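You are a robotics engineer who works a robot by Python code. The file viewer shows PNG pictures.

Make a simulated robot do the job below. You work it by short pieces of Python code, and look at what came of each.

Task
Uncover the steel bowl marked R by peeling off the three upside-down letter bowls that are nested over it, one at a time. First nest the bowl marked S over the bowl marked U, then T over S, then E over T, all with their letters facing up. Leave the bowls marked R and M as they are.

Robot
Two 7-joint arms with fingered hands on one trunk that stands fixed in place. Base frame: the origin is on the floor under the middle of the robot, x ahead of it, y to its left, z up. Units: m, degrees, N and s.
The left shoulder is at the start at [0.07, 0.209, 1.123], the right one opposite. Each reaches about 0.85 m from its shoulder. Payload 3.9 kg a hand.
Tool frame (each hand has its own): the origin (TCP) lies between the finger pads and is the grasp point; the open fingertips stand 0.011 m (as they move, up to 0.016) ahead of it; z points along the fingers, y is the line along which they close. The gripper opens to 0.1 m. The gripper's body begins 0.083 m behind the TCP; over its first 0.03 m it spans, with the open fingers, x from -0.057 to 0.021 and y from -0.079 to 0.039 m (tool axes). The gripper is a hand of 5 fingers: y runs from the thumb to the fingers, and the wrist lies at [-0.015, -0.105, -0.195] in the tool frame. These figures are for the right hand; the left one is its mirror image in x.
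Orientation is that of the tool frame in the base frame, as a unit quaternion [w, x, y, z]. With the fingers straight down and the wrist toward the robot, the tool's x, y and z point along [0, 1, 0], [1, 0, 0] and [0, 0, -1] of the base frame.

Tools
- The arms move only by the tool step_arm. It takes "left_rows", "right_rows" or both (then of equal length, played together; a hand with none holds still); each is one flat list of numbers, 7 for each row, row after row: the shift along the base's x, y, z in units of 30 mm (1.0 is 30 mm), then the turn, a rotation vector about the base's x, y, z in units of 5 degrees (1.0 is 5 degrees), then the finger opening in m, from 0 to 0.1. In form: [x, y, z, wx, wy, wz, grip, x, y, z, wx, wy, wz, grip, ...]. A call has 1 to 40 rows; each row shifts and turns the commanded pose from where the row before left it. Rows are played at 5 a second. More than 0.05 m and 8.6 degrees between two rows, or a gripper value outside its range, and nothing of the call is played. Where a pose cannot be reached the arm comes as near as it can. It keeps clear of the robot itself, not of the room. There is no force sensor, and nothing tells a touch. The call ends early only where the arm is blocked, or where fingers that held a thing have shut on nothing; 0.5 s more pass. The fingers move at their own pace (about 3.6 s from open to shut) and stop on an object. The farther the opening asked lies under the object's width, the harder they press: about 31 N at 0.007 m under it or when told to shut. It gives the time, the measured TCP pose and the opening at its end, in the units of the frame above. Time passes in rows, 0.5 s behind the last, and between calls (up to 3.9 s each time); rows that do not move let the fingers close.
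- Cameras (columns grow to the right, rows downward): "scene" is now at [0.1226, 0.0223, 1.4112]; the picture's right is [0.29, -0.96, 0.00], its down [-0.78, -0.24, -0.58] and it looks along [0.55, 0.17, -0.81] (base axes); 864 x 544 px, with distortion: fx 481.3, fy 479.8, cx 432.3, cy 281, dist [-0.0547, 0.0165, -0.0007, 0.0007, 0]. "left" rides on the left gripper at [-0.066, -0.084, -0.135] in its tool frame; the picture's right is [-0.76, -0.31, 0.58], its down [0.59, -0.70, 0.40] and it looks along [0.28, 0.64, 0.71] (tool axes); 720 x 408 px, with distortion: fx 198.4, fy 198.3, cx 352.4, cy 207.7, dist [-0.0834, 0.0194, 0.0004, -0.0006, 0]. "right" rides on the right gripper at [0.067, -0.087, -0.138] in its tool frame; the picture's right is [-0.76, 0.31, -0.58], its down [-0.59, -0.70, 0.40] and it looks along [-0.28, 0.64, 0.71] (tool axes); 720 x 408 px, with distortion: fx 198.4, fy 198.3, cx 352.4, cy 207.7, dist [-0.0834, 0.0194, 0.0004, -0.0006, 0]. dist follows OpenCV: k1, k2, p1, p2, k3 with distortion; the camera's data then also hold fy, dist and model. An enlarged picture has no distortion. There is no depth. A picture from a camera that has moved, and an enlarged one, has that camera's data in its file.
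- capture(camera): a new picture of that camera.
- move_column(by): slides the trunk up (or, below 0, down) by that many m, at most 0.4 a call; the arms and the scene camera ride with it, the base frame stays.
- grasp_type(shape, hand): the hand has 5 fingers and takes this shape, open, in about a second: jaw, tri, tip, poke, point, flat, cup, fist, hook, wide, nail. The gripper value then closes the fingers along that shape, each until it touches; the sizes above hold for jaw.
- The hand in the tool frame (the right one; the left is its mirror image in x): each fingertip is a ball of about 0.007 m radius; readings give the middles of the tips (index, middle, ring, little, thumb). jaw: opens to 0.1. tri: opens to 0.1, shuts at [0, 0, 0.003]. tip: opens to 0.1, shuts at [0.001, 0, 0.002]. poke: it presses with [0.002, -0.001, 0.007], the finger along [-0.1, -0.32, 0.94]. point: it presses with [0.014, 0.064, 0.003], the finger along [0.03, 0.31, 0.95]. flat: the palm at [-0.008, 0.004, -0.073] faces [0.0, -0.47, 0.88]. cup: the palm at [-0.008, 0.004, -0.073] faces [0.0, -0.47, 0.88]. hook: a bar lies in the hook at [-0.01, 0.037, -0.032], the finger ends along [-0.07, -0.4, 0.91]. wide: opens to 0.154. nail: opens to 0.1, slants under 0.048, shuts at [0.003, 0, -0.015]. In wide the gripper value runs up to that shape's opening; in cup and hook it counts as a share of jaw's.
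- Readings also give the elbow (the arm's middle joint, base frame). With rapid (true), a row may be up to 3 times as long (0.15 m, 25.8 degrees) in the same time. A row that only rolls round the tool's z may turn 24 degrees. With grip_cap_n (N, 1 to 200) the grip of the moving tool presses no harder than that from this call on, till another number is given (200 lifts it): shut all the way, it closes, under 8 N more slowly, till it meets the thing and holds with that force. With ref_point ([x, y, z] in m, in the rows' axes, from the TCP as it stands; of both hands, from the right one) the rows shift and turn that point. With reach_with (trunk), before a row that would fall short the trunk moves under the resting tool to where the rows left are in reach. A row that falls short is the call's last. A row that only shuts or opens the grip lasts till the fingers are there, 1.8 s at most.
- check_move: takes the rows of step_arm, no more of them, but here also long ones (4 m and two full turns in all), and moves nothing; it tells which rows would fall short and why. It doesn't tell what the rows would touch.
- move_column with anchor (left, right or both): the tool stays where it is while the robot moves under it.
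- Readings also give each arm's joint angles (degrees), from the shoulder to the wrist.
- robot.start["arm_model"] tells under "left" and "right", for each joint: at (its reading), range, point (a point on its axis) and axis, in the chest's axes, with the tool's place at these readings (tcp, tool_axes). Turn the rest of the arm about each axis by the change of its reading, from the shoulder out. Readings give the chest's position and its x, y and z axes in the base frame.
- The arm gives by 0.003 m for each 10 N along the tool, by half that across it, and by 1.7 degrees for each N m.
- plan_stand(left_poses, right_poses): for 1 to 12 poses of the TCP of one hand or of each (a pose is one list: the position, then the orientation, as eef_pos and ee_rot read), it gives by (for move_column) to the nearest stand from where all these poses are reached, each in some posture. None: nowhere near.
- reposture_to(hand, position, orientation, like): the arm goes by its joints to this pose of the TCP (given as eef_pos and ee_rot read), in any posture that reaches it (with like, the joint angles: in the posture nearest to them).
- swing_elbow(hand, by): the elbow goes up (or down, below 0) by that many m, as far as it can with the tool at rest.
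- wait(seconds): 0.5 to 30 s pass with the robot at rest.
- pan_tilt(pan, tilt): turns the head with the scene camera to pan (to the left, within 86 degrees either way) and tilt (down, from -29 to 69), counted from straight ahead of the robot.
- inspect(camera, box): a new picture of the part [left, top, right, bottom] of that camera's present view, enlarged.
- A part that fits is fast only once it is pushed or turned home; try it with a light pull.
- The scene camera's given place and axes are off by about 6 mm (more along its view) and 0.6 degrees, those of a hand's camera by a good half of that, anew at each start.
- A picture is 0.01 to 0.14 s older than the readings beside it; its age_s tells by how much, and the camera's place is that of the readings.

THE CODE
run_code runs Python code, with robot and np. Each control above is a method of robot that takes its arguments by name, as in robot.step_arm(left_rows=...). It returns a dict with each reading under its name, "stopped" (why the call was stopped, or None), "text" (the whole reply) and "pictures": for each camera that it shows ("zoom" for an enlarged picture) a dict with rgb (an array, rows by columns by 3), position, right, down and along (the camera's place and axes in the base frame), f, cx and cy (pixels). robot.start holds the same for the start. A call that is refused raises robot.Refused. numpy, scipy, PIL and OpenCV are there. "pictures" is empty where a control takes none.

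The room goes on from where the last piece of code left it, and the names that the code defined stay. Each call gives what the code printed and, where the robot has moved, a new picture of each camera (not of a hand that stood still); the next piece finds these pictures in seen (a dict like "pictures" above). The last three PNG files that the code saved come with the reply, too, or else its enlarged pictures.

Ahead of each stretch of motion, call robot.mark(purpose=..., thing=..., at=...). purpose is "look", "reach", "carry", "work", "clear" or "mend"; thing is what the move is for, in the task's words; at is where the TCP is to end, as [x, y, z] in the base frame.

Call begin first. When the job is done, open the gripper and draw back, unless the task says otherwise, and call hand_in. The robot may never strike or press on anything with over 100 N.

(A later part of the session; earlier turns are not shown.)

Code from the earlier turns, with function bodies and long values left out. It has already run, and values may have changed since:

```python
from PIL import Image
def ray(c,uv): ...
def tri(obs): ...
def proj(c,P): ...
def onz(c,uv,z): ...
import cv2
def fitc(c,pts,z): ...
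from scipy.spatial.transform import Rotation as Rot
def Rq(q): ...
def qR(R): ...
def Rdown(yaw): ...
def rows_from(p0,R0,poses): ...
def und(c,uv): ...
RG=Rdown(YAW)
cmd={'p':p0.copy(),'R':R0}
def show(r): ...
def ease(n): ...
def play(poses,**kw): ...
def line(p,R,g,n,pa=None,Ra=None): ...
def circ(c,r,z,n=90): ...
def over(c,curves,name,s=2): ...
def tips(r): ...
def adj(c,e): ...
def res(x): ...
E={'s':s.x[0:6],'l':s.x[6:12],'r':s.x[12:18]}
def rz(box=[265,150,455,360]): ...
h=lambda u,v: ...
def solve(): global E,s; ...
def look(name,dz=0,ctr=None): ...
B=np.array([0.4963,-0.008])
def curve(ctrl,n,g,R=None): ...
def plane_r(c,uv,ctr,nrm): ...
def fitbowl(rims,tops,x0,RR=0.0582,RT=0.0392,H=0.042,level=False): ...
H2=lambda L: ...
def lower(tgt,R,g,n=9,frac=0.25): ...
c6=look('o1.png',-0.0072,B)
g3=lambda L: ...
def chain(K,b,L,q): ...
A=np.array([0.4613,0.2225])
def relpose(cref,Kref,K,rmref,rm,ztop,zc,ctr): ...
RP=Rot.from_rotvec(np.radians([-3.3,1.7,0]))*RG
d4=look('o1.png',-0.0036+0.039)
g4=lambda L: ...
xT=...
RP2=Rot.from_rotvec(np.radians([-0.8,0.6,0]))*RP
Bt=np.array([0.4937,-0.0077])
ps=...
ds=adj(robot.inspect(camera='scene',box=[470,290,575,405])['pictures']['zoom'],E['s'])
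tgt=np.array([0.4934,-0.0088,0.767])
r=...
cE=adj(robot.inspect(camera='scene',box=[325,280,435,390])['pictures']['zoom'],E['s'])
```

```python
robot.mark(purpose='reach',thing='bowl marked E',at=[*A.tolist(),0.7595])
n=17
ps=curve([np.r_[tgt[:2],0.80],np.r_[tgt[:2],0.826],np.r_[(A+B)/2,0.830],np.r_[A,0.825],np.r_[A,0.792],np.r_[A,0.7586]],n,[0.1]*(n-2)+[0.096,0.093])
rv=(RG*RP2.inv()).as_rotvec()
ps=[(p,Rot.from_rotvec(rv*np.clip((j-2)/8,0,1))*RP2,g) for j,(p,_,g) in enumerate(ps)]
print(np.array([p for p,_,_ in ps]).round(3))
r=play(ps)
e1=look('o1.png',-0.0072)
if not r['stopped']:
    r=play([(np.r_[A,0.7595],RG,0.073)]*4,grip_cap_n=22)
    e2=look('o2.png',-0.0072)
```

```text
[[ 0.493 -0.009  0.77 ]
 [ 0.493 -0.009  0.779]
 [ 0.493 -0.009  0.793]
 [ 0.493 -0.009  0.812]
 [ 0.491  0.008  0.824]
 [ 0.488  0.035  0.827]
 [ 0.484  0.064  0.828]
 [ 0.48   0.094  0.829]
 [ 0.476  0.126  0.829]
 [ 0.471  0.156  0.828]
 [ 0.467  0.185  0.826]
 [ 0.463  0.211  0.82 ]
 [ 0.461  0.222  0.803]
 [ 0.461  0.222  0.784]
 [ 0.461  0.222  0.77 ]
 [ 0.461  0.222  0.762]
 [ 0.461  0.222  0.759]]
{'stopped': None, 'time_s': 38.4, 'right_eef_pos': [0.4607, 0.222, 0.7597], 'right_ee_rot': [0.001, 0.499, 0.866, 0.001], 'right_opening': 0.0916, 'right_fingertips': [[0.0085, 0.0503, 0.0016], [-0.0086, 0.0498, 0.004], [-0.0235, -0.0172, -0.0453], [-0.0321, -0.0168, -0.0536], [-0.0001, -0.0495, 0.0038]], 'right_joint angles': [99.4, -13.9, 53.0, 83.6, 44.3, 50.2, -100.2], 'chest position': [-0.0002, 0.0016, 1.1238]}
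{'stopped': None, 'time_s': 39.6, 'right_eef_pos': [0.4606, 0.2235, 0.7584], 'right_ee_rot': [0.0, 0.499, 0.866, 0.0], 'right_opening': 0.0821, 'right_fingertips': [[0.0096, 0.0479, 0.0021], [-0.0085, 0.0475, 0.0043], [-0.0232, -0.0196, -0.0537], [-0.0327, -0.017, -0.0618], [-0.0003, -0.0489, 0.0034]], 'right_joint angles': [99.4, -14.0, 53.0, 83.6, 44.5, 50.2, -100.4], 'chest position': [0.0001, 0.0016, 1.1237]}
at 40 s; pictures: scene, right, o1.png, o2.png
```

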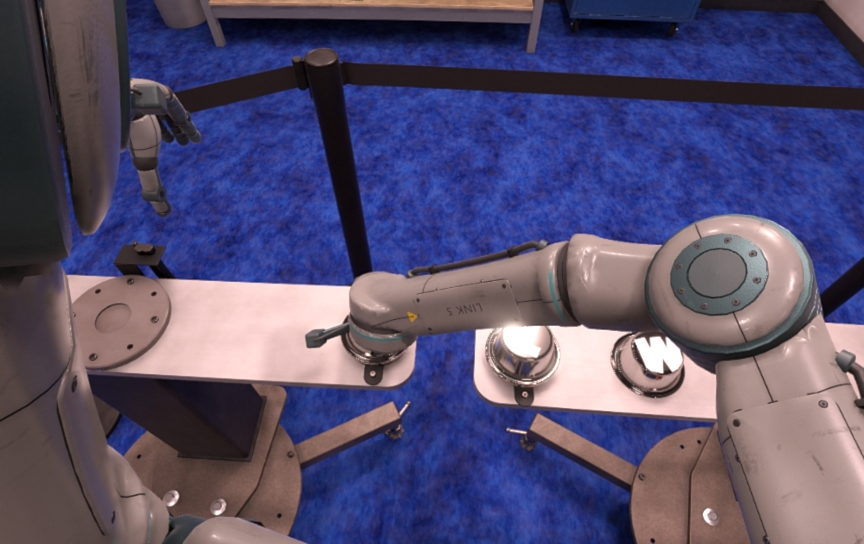

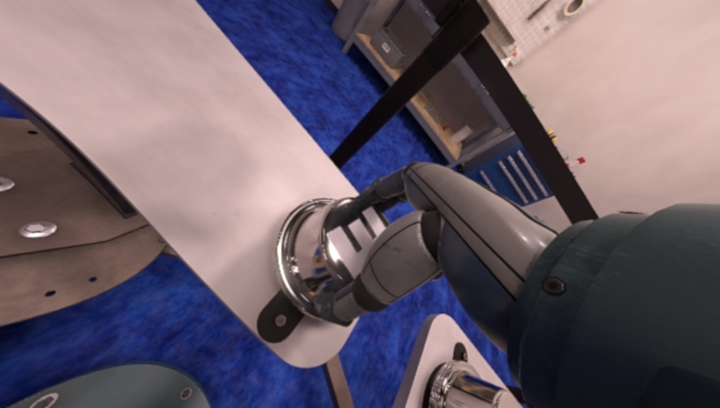

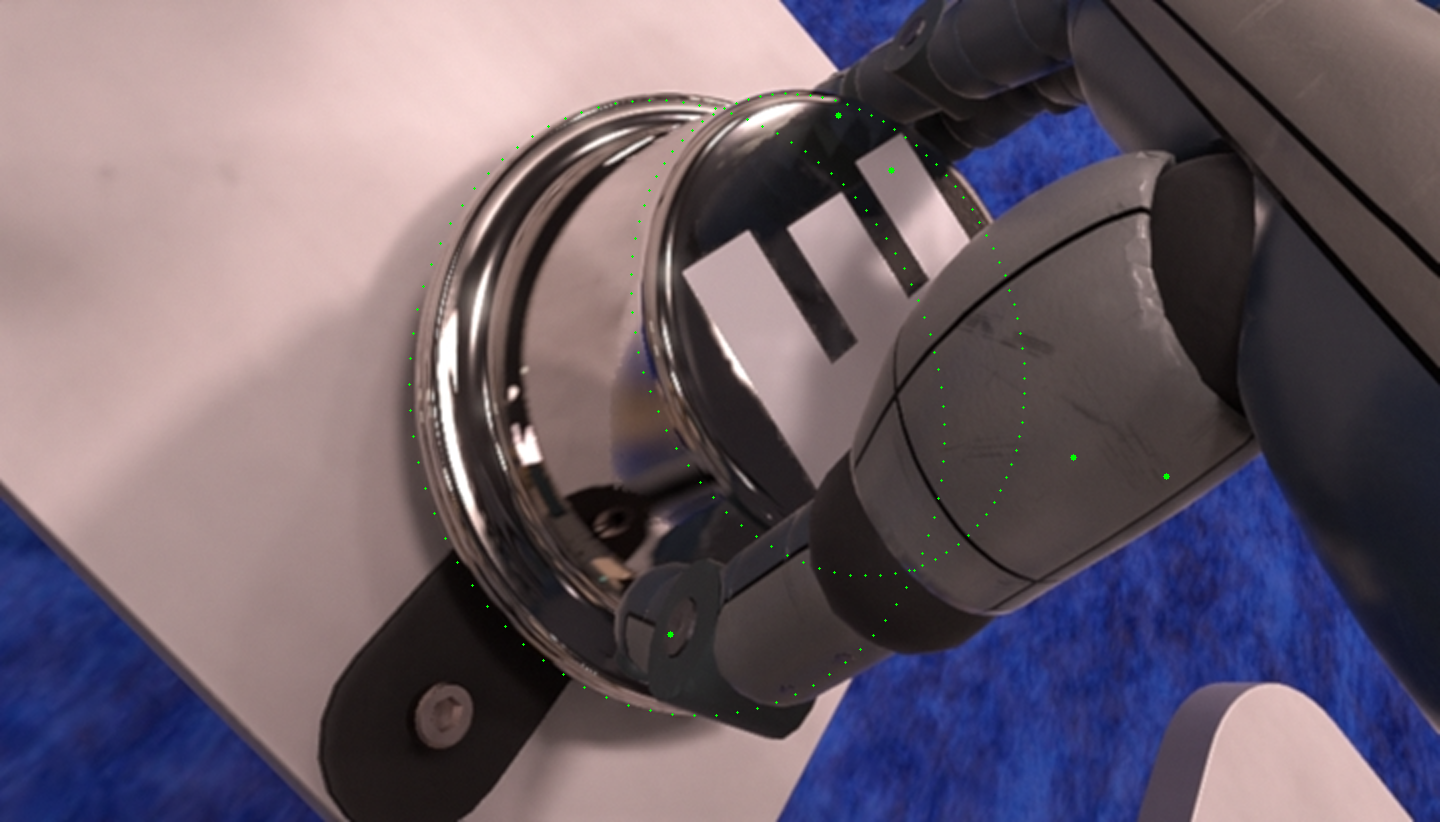

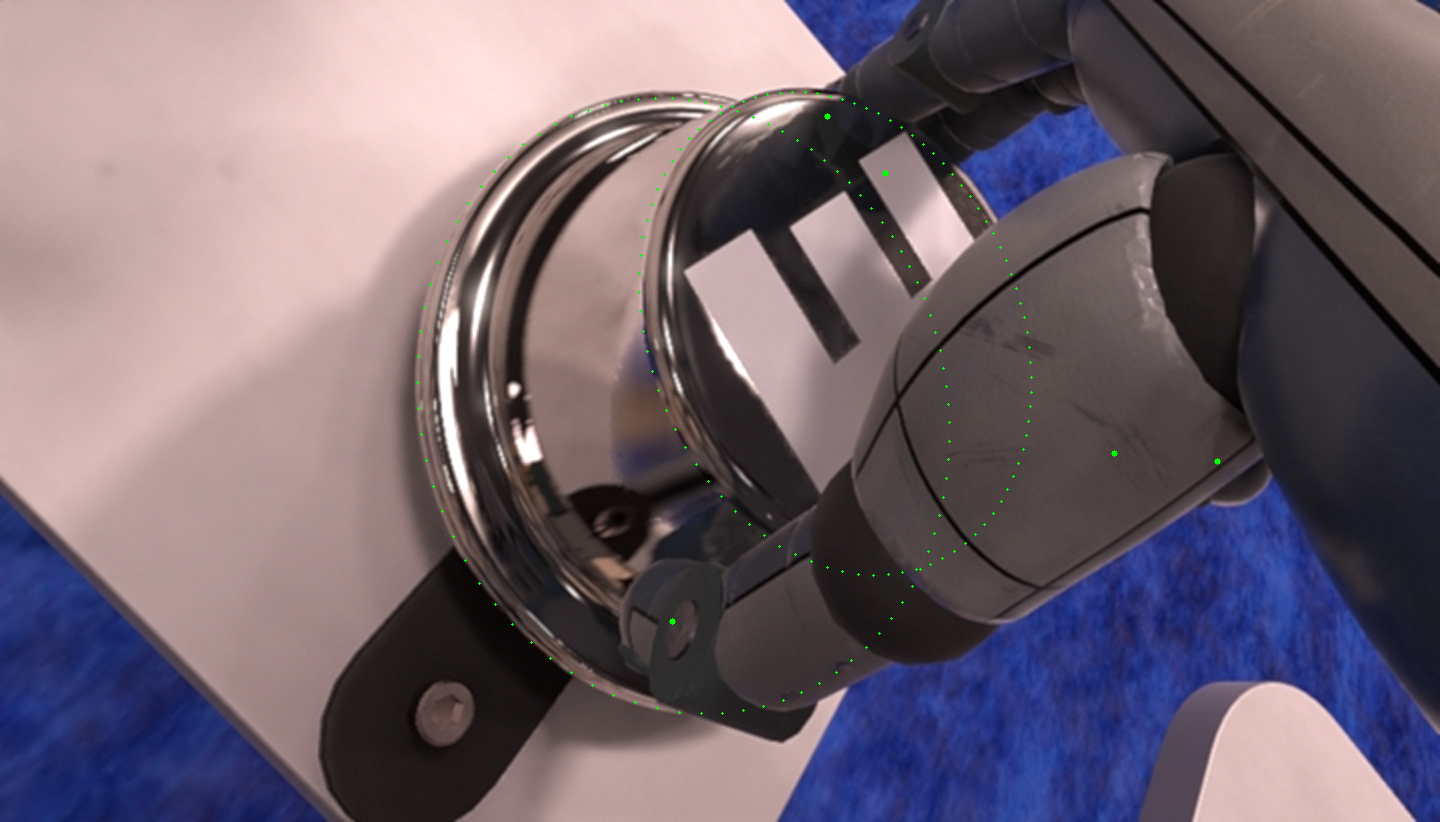

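```python
robot.mark(purpose='carry',thing='bowl marked E',at=[0.4945,-0.0085,0.770])
r=play(line(np.r_[A,0.795],RG,0.073,8))
e3=look('o1.png',-0.0072+0.0355)
for nm,c in (('k2',e2),('k3',e3)):
    im=c['rgb'][30:360,180:510]
    Image.fromarray(cv2.resize(np.ascontiguousarray(im),None,fx=3,fy=3,interpolation=cv2.INTER_CUBIC)).save(nm+'.png')
```

```text
{'stopped': None, 'time_s': 41.5, 'right_eef_pos': [0.4602, 0.224, 0.7954], 'right_ee_rot': [0.001, 0.499, 0.866, 0.002], 'right_opening': 0.0822, 'right_fingertips': [[0.0096, 0.0479, 0.0021], [-0.0085, 0.0475, 0.0043], [-0.0232, -0.0186, -0.0551], [-0.0327, -0.017, -0.0618], [-0.0003, -0.0489, 0.0034]], 'right_joint angles': [104.3, -12.4, 55.8, 86.7, 48.5, 51.6, -103.2], 'chest position': [0.0001, 0.0016, 1.1238]}
at 42 s; pictures: scene, right, o1.png, k2.png, k3.png
```

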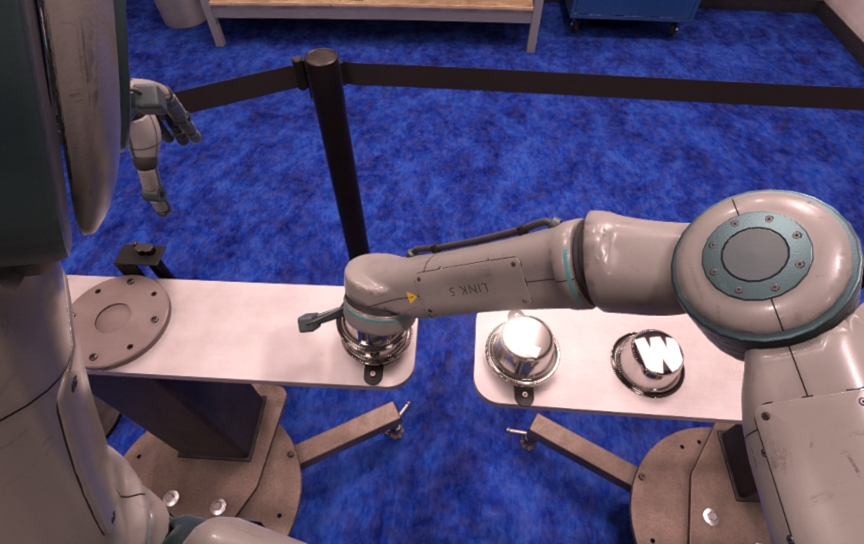

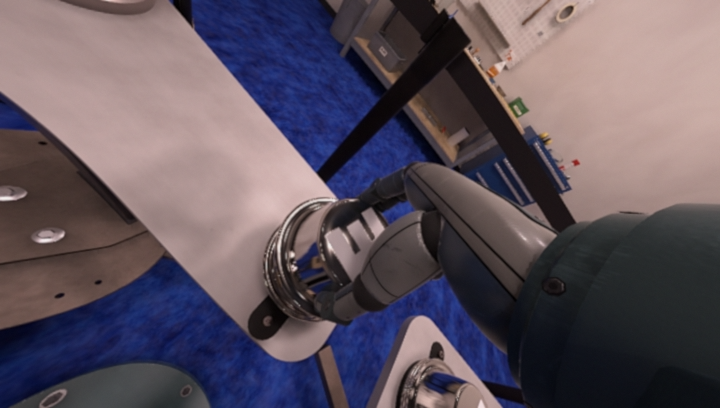

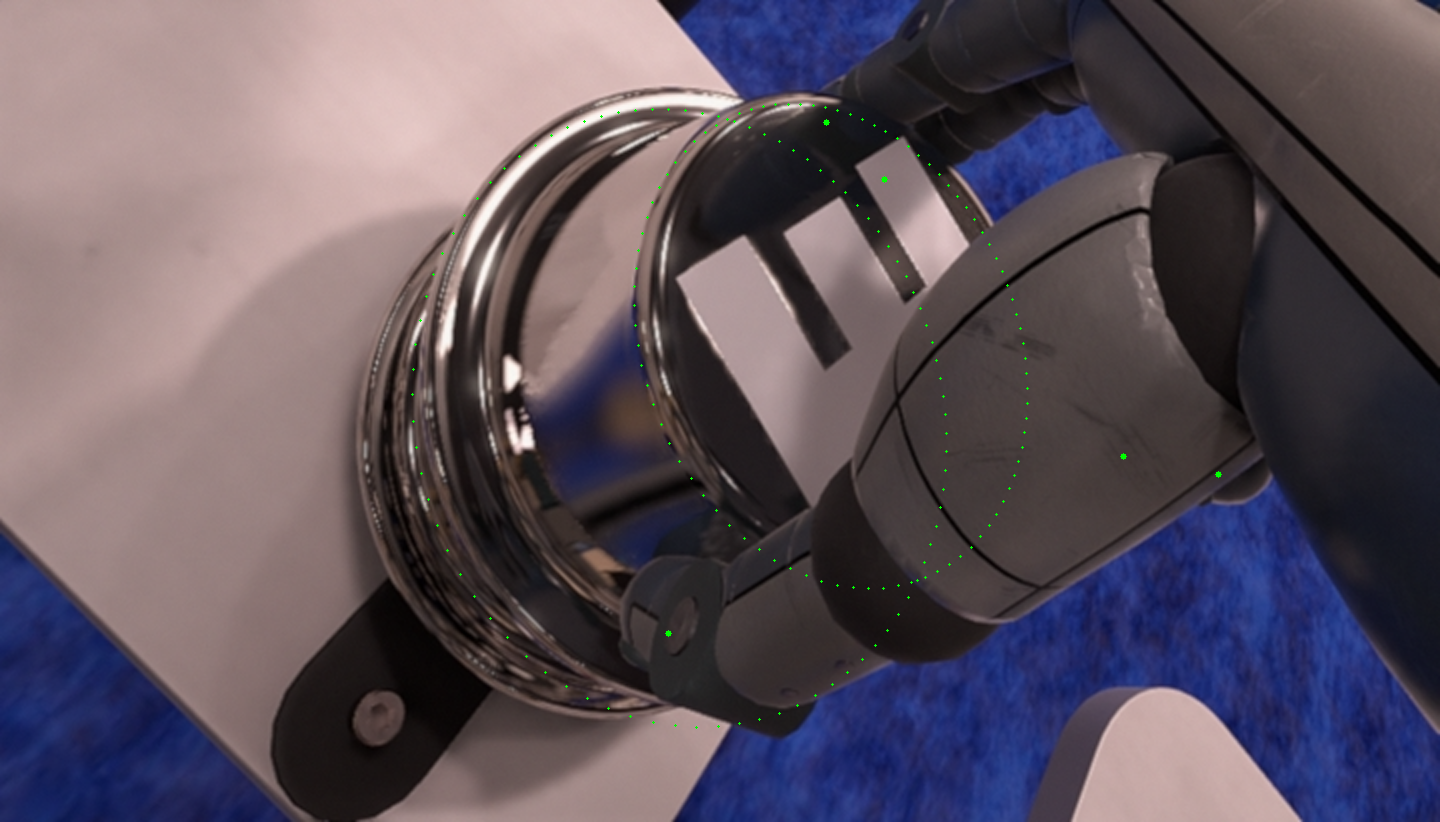

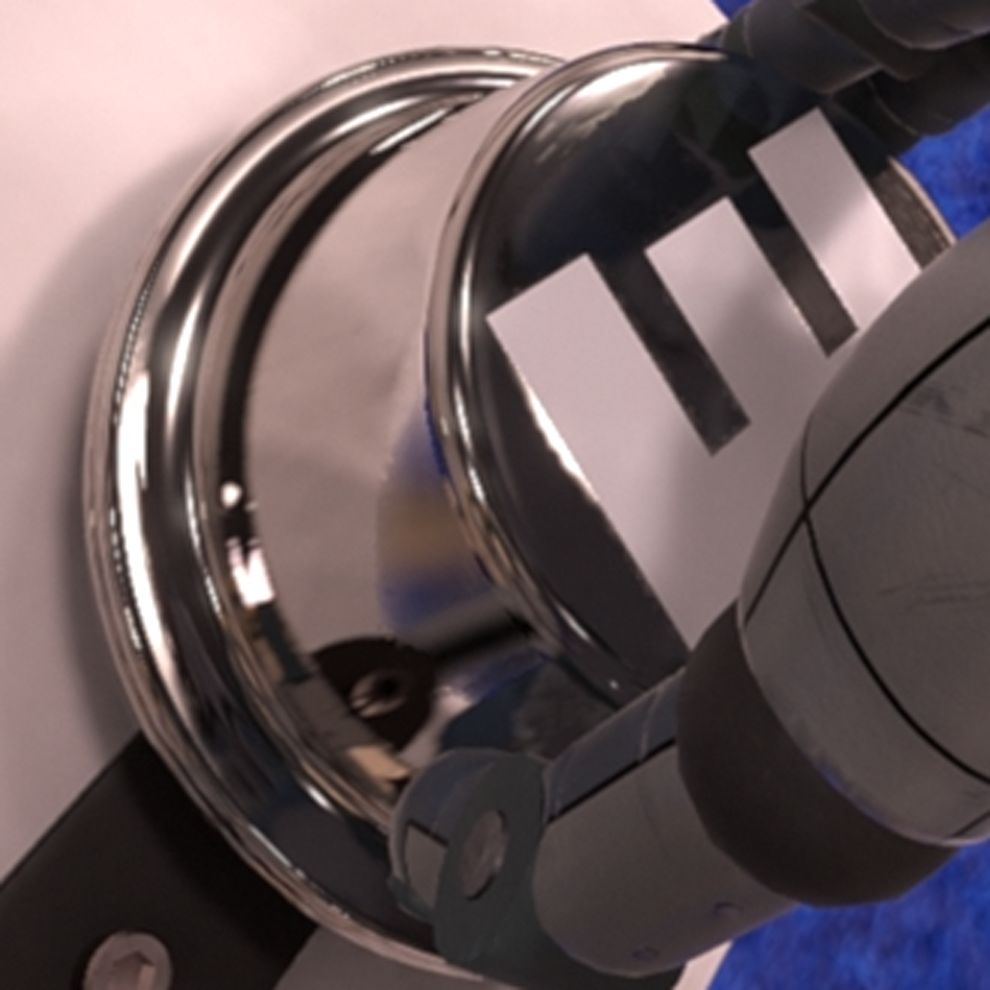

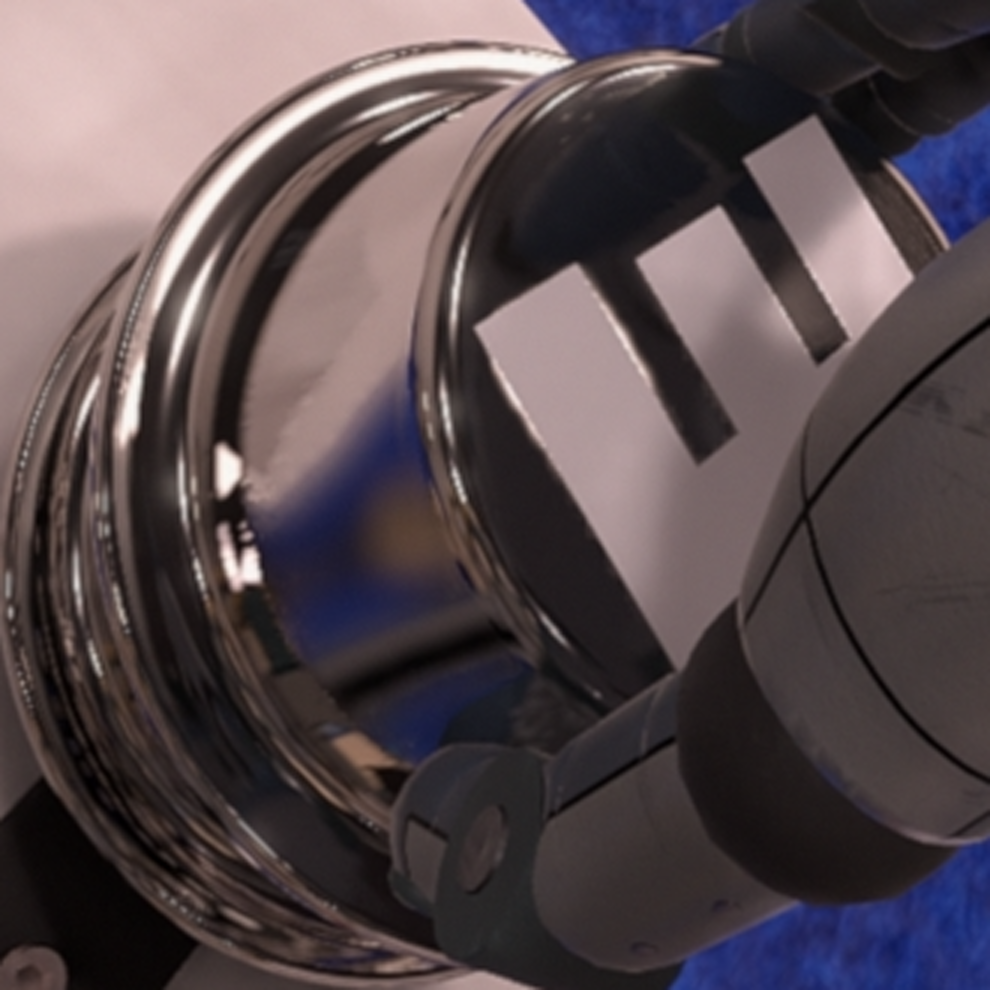

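```python
KE=g4([(486,318),(587,254),(645,251),(726,197),(749,151),(817,108),(712,457),(751,423),(829,358)])
RE=g4([(470,45),(330,69),(200,170)])
x=relpose(e2,KE,g4([(474,327),(577,263),(635,261),(719,206),(743,160),(813,116),(699,465),(738,433),(819,366)]),RE,g4([(470,39),(330,64),(200,166)]),0.7785,0.7595,A)
```

```text
shift [ 0.2  0.1 -2.1] rot base [ 1.4 -1.3 -0.2] rot tool [-1.8  0.6  0.2] 0.51 finger/thumb [array([-0.2,  0.2,  0.8]), array([0.2, 0.3, 3.5])]
at 42 s; pictures: none, as the robot has not moved
```

```python
RE_=Rot.from_rotvec(np.radians([-1.5,1.3,0]))*RG
Bt=np.array([0.495,-0.0083])
robot.mark(purpose='carry',thing='bowl marked E',at=[*Bt.tolist(),0.769])
ps=curve([np.r_[A,0.815],np.r_[A,0.838],np.r_[(A+Bt)/2,0.845],np.r_[Bt,0.845],np.r_[Bt,0.825],np.r_[Bt,0.795]],15,0.073,RE_)
rv=(RE_*RG.inv()).as_rotvec()
ps=[(p,Rot.from_rotvec(rv*np.clip((j+1)/8,0,1))*RG,g) for j,(p,_,g) in enumerate(ps)][:-1]
ps+=[(np.r_[Bt,z],RE_,0.073) for z in (0.789,0.781,0.775,0.771,0.769)]
print(np.array([p for p,_,_ in ps]).round(3))
r=play(ps)
e4=look('o1.png',0,B)
Image.fromarray(robot.inspect(camera='scene',box=[470,320,575,405])['pictures']['zoom']['rgb']).save('s.png')
```

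```text
[[ 0.461  0.222  0.798]
 [ 0.461  0.223  0.808]
 [ 0.461  0.222  0.825]
 [ 0.464  0.206  0.836]
 [ 0.467  0.181  0.84 ]
 [ 0.472  0.151  0.842]
 [ 0.476  0.12   0.844]
 [ 0.481  0.087  0.845]
 [ 0.486  0.056  0.845]
 [ 0.49   0.026  0.844]
 [ 0.494  0.001  0.841]
 [ 0.495 -0.008  0.825]
 [ 0.495 -0.008  0.808]
 [ 0.495 -0.008  0.798]
 [ 0.495 -0.008  0.789]
 [ 0.495 -0.008  0.781]
 [ 0.495 -0.008  0.775]
 [ 0.495 -0.008  0.771]
 [ 0.495 -0.008  0.769]]
{'stopped': None, 'time_s': 45.7, 'right_eef_pos': [0.4944, -0.0102, 0.7696], 'right_ee_rot': [-0.002, 0.499, 0.866, -0.018], 'right_opening': 0.0828, 'right_fingertips': [[0.0096, 0.0479, 0.0021], [-0.0085, 0.0475, 0.0043], [-0.0232, -0.0186, -0.0551], [-0.0315, -0.0166, -0.063], [-0.0003, -0.0489, 0.0034]], 'right_joint angles': [108.0, 25.1, 43.9, 111.3, 33.4, 40.5, -104.5], 'chest position': [0.0001, 0.0015, 1.1247]}
at 46 s; pictures: scene, right, o1.png, s.png
```

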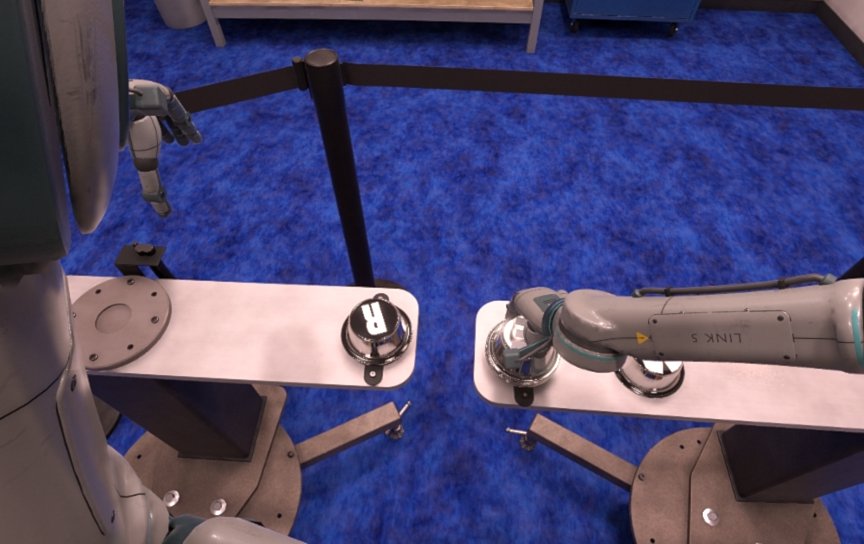

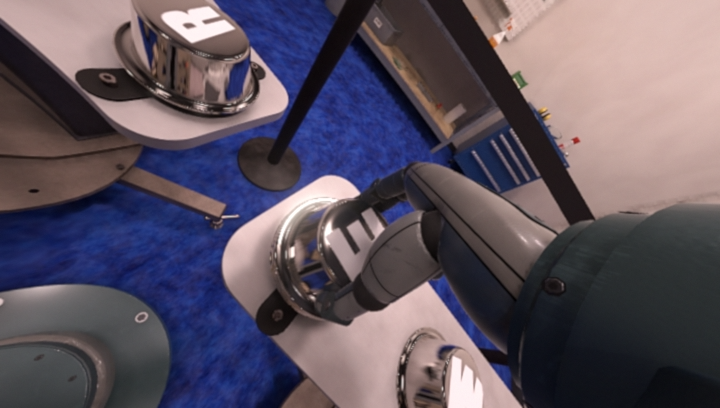

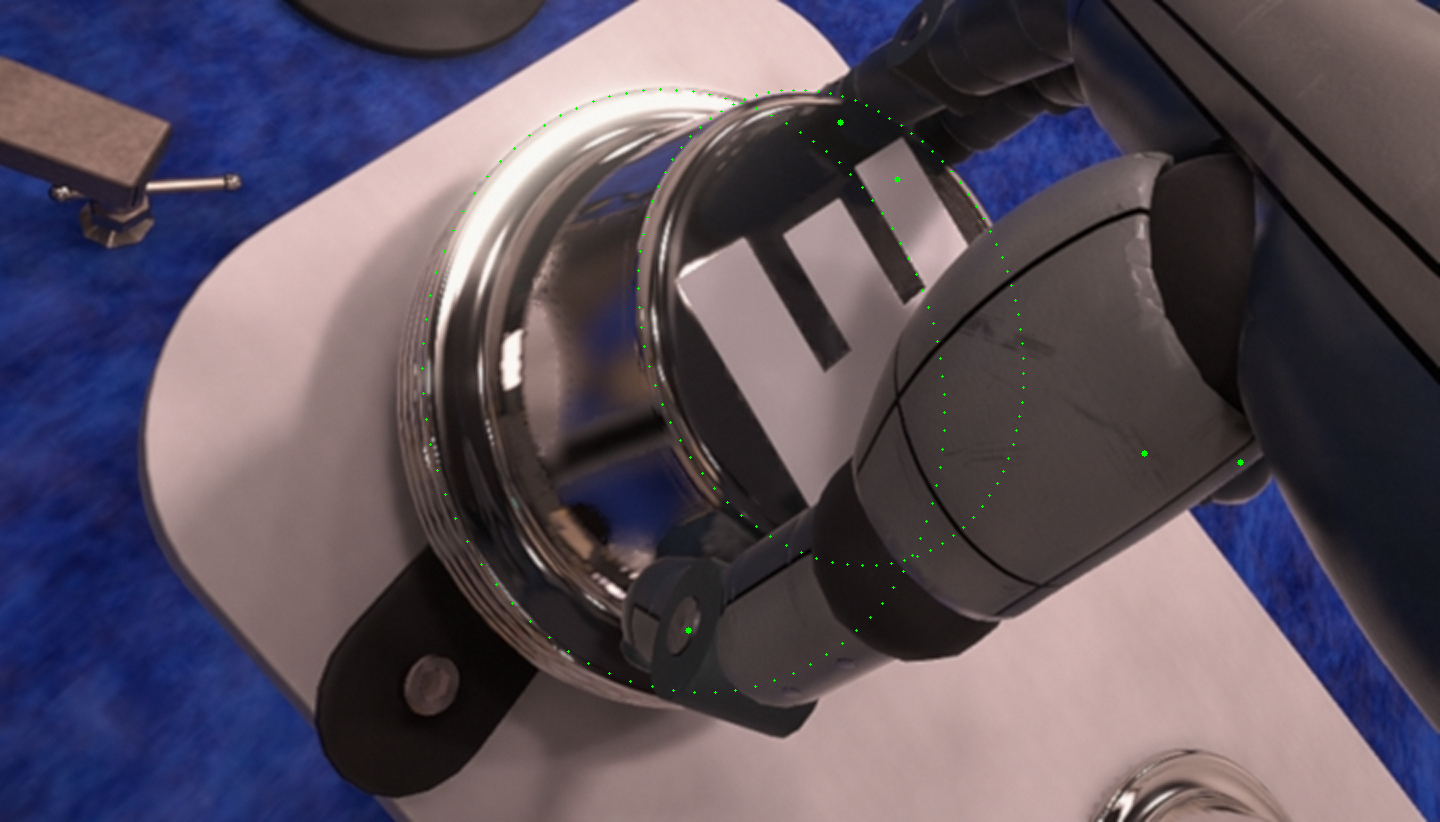

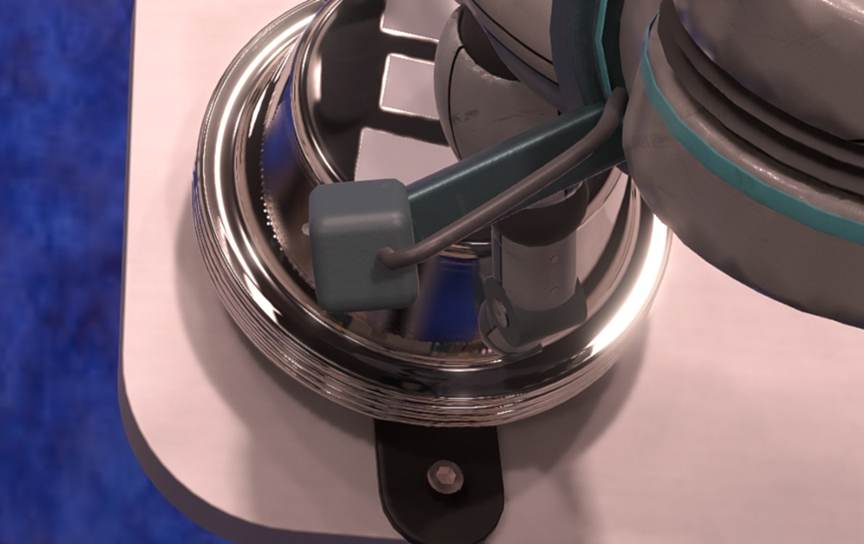

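```python
robot.mark(purpose='clear',thing='bowl marked E',at=[0.495,-0.05,0.95])
r=play([(cmd['p'],RE_,0.1)])
r=play(curve([np.r_[Bt,0.81],np.r_[Bt,0.86],[0.495,-0.05,0.95]],10,0.1,RE_))
f1=adj(robot.inspect(camera='scene',box=[460,295,580,415])['pictures']['zoom'],E['s'])
over(f1,[circ(B,0.0392,0.783),circ(B,0.0582,0.741)],'f1.png',1)
Image.fromarray(robot.inspect(camera='scene',box=[320,275,440,395])['pictures']['zoom']['rgb']).save('f2.png')
Image.fromarray(robot.inspect(camera='scene',box=[590,305,710,425])['pictures']['zoom']['rgb']).save('f3.png')
```

```text
{'stopped': None, 'time_s': 47.0, 'right_eef_pos': [0.4944, -0.0103, 0.7698], 'right_ee_rot': [-0.002, 0.499, 0.866, -0.018], 'right_opening': 0.0976, 'right_fingertips': [[0.0092, 0.056, 0.0003], [-0.0093, 0.0555, 0.0041], [-0.0238, -0.0163, -0.0435], [-0.0331, -0.0161, -0.0495], [0.0004, -0.0573, 0.0028]], 'right_joint angles': [108.0, 25.2, 43.9, 111.3, 33.3, 40.6, -104.5], 'chest position': [0.0001, 0.0016, 1.1247]}
{'stopped': None, 'time_s': 49.5, 'right_eef_pos': [0.4941, -0.0496, 0.95], 'right_ee_rot': [-0.002, 0.499, 0.866, -0.018], 'right_opening': 0.099, 'right_fingertips': [[0.0092, 0.056, 0.0003], [-0.0097, 0.0567, 0.0043], [-0.0246, -0.0171, -0.0418], [-0.0329, -0.016, -0.0476], [-0.0008, -0.0591, 0.0029]], 'right_joint angles': [137.7, 38.0, 44.3, 121.6, 74.8, 43.4, -138.7], 'chest position': [-0.0, -0.0001, 1.1228]}
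at 50 s; pictures: scene, right, f1.png, f2.png, f3.png
```

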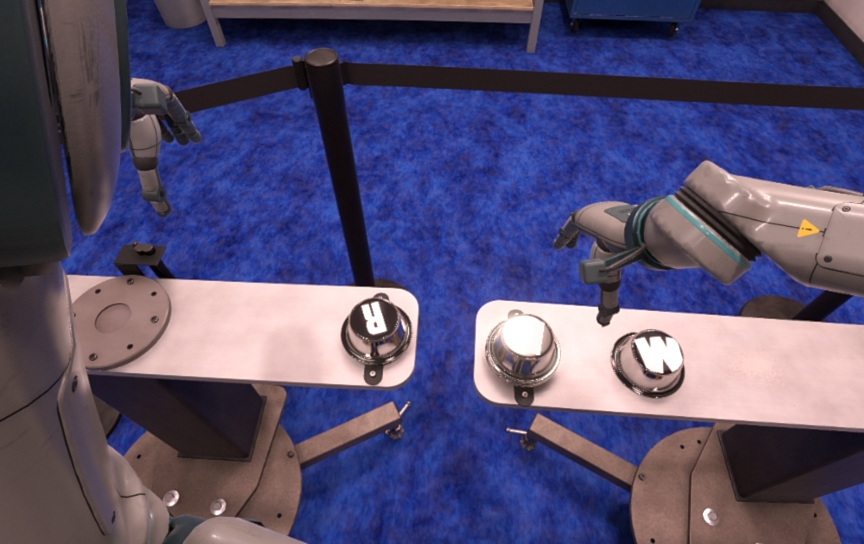

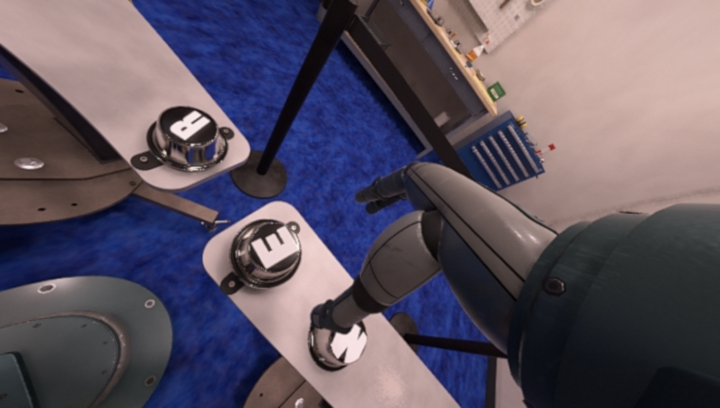

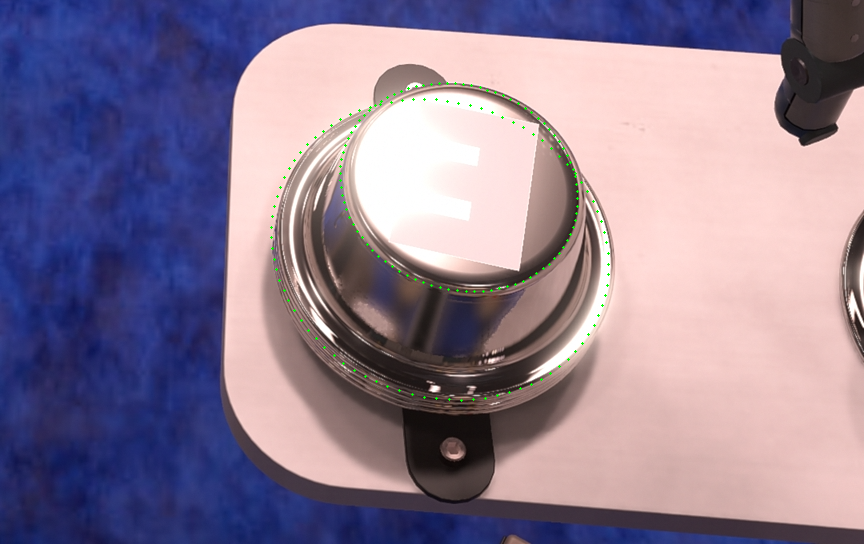

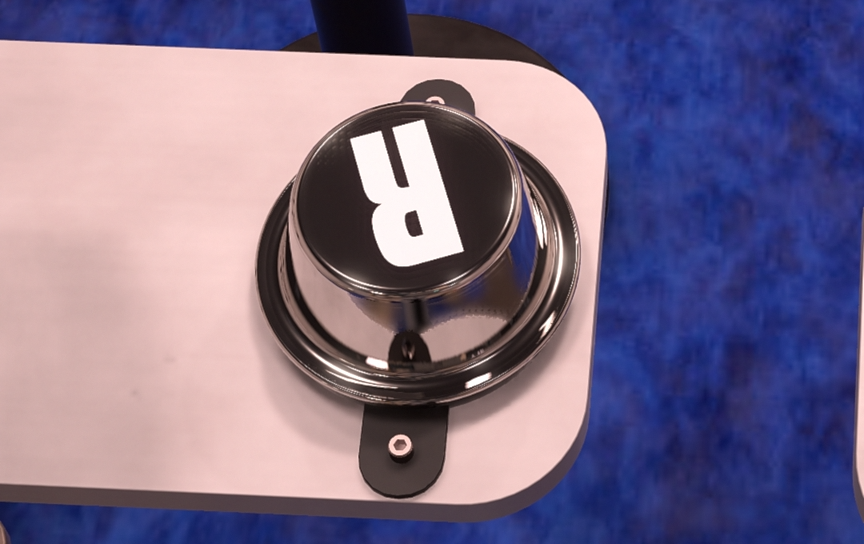

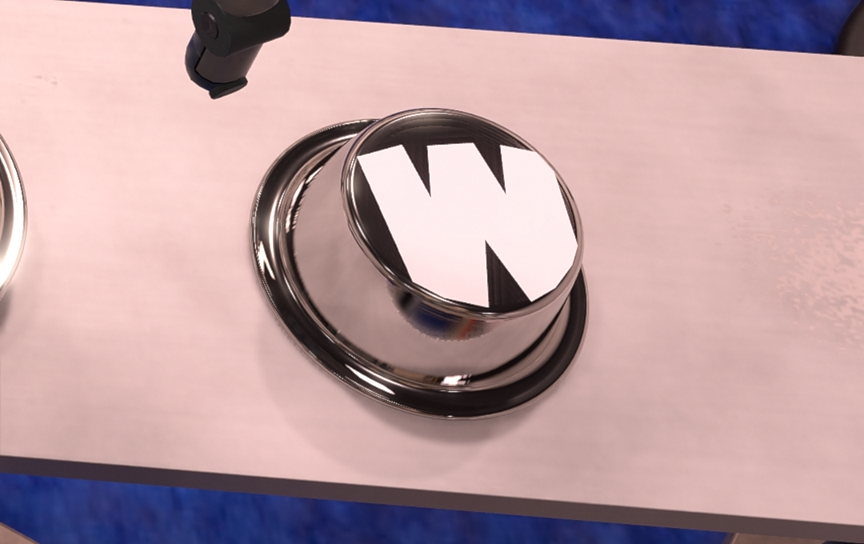

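Request:
hand_in()

```text
Handed in.
```

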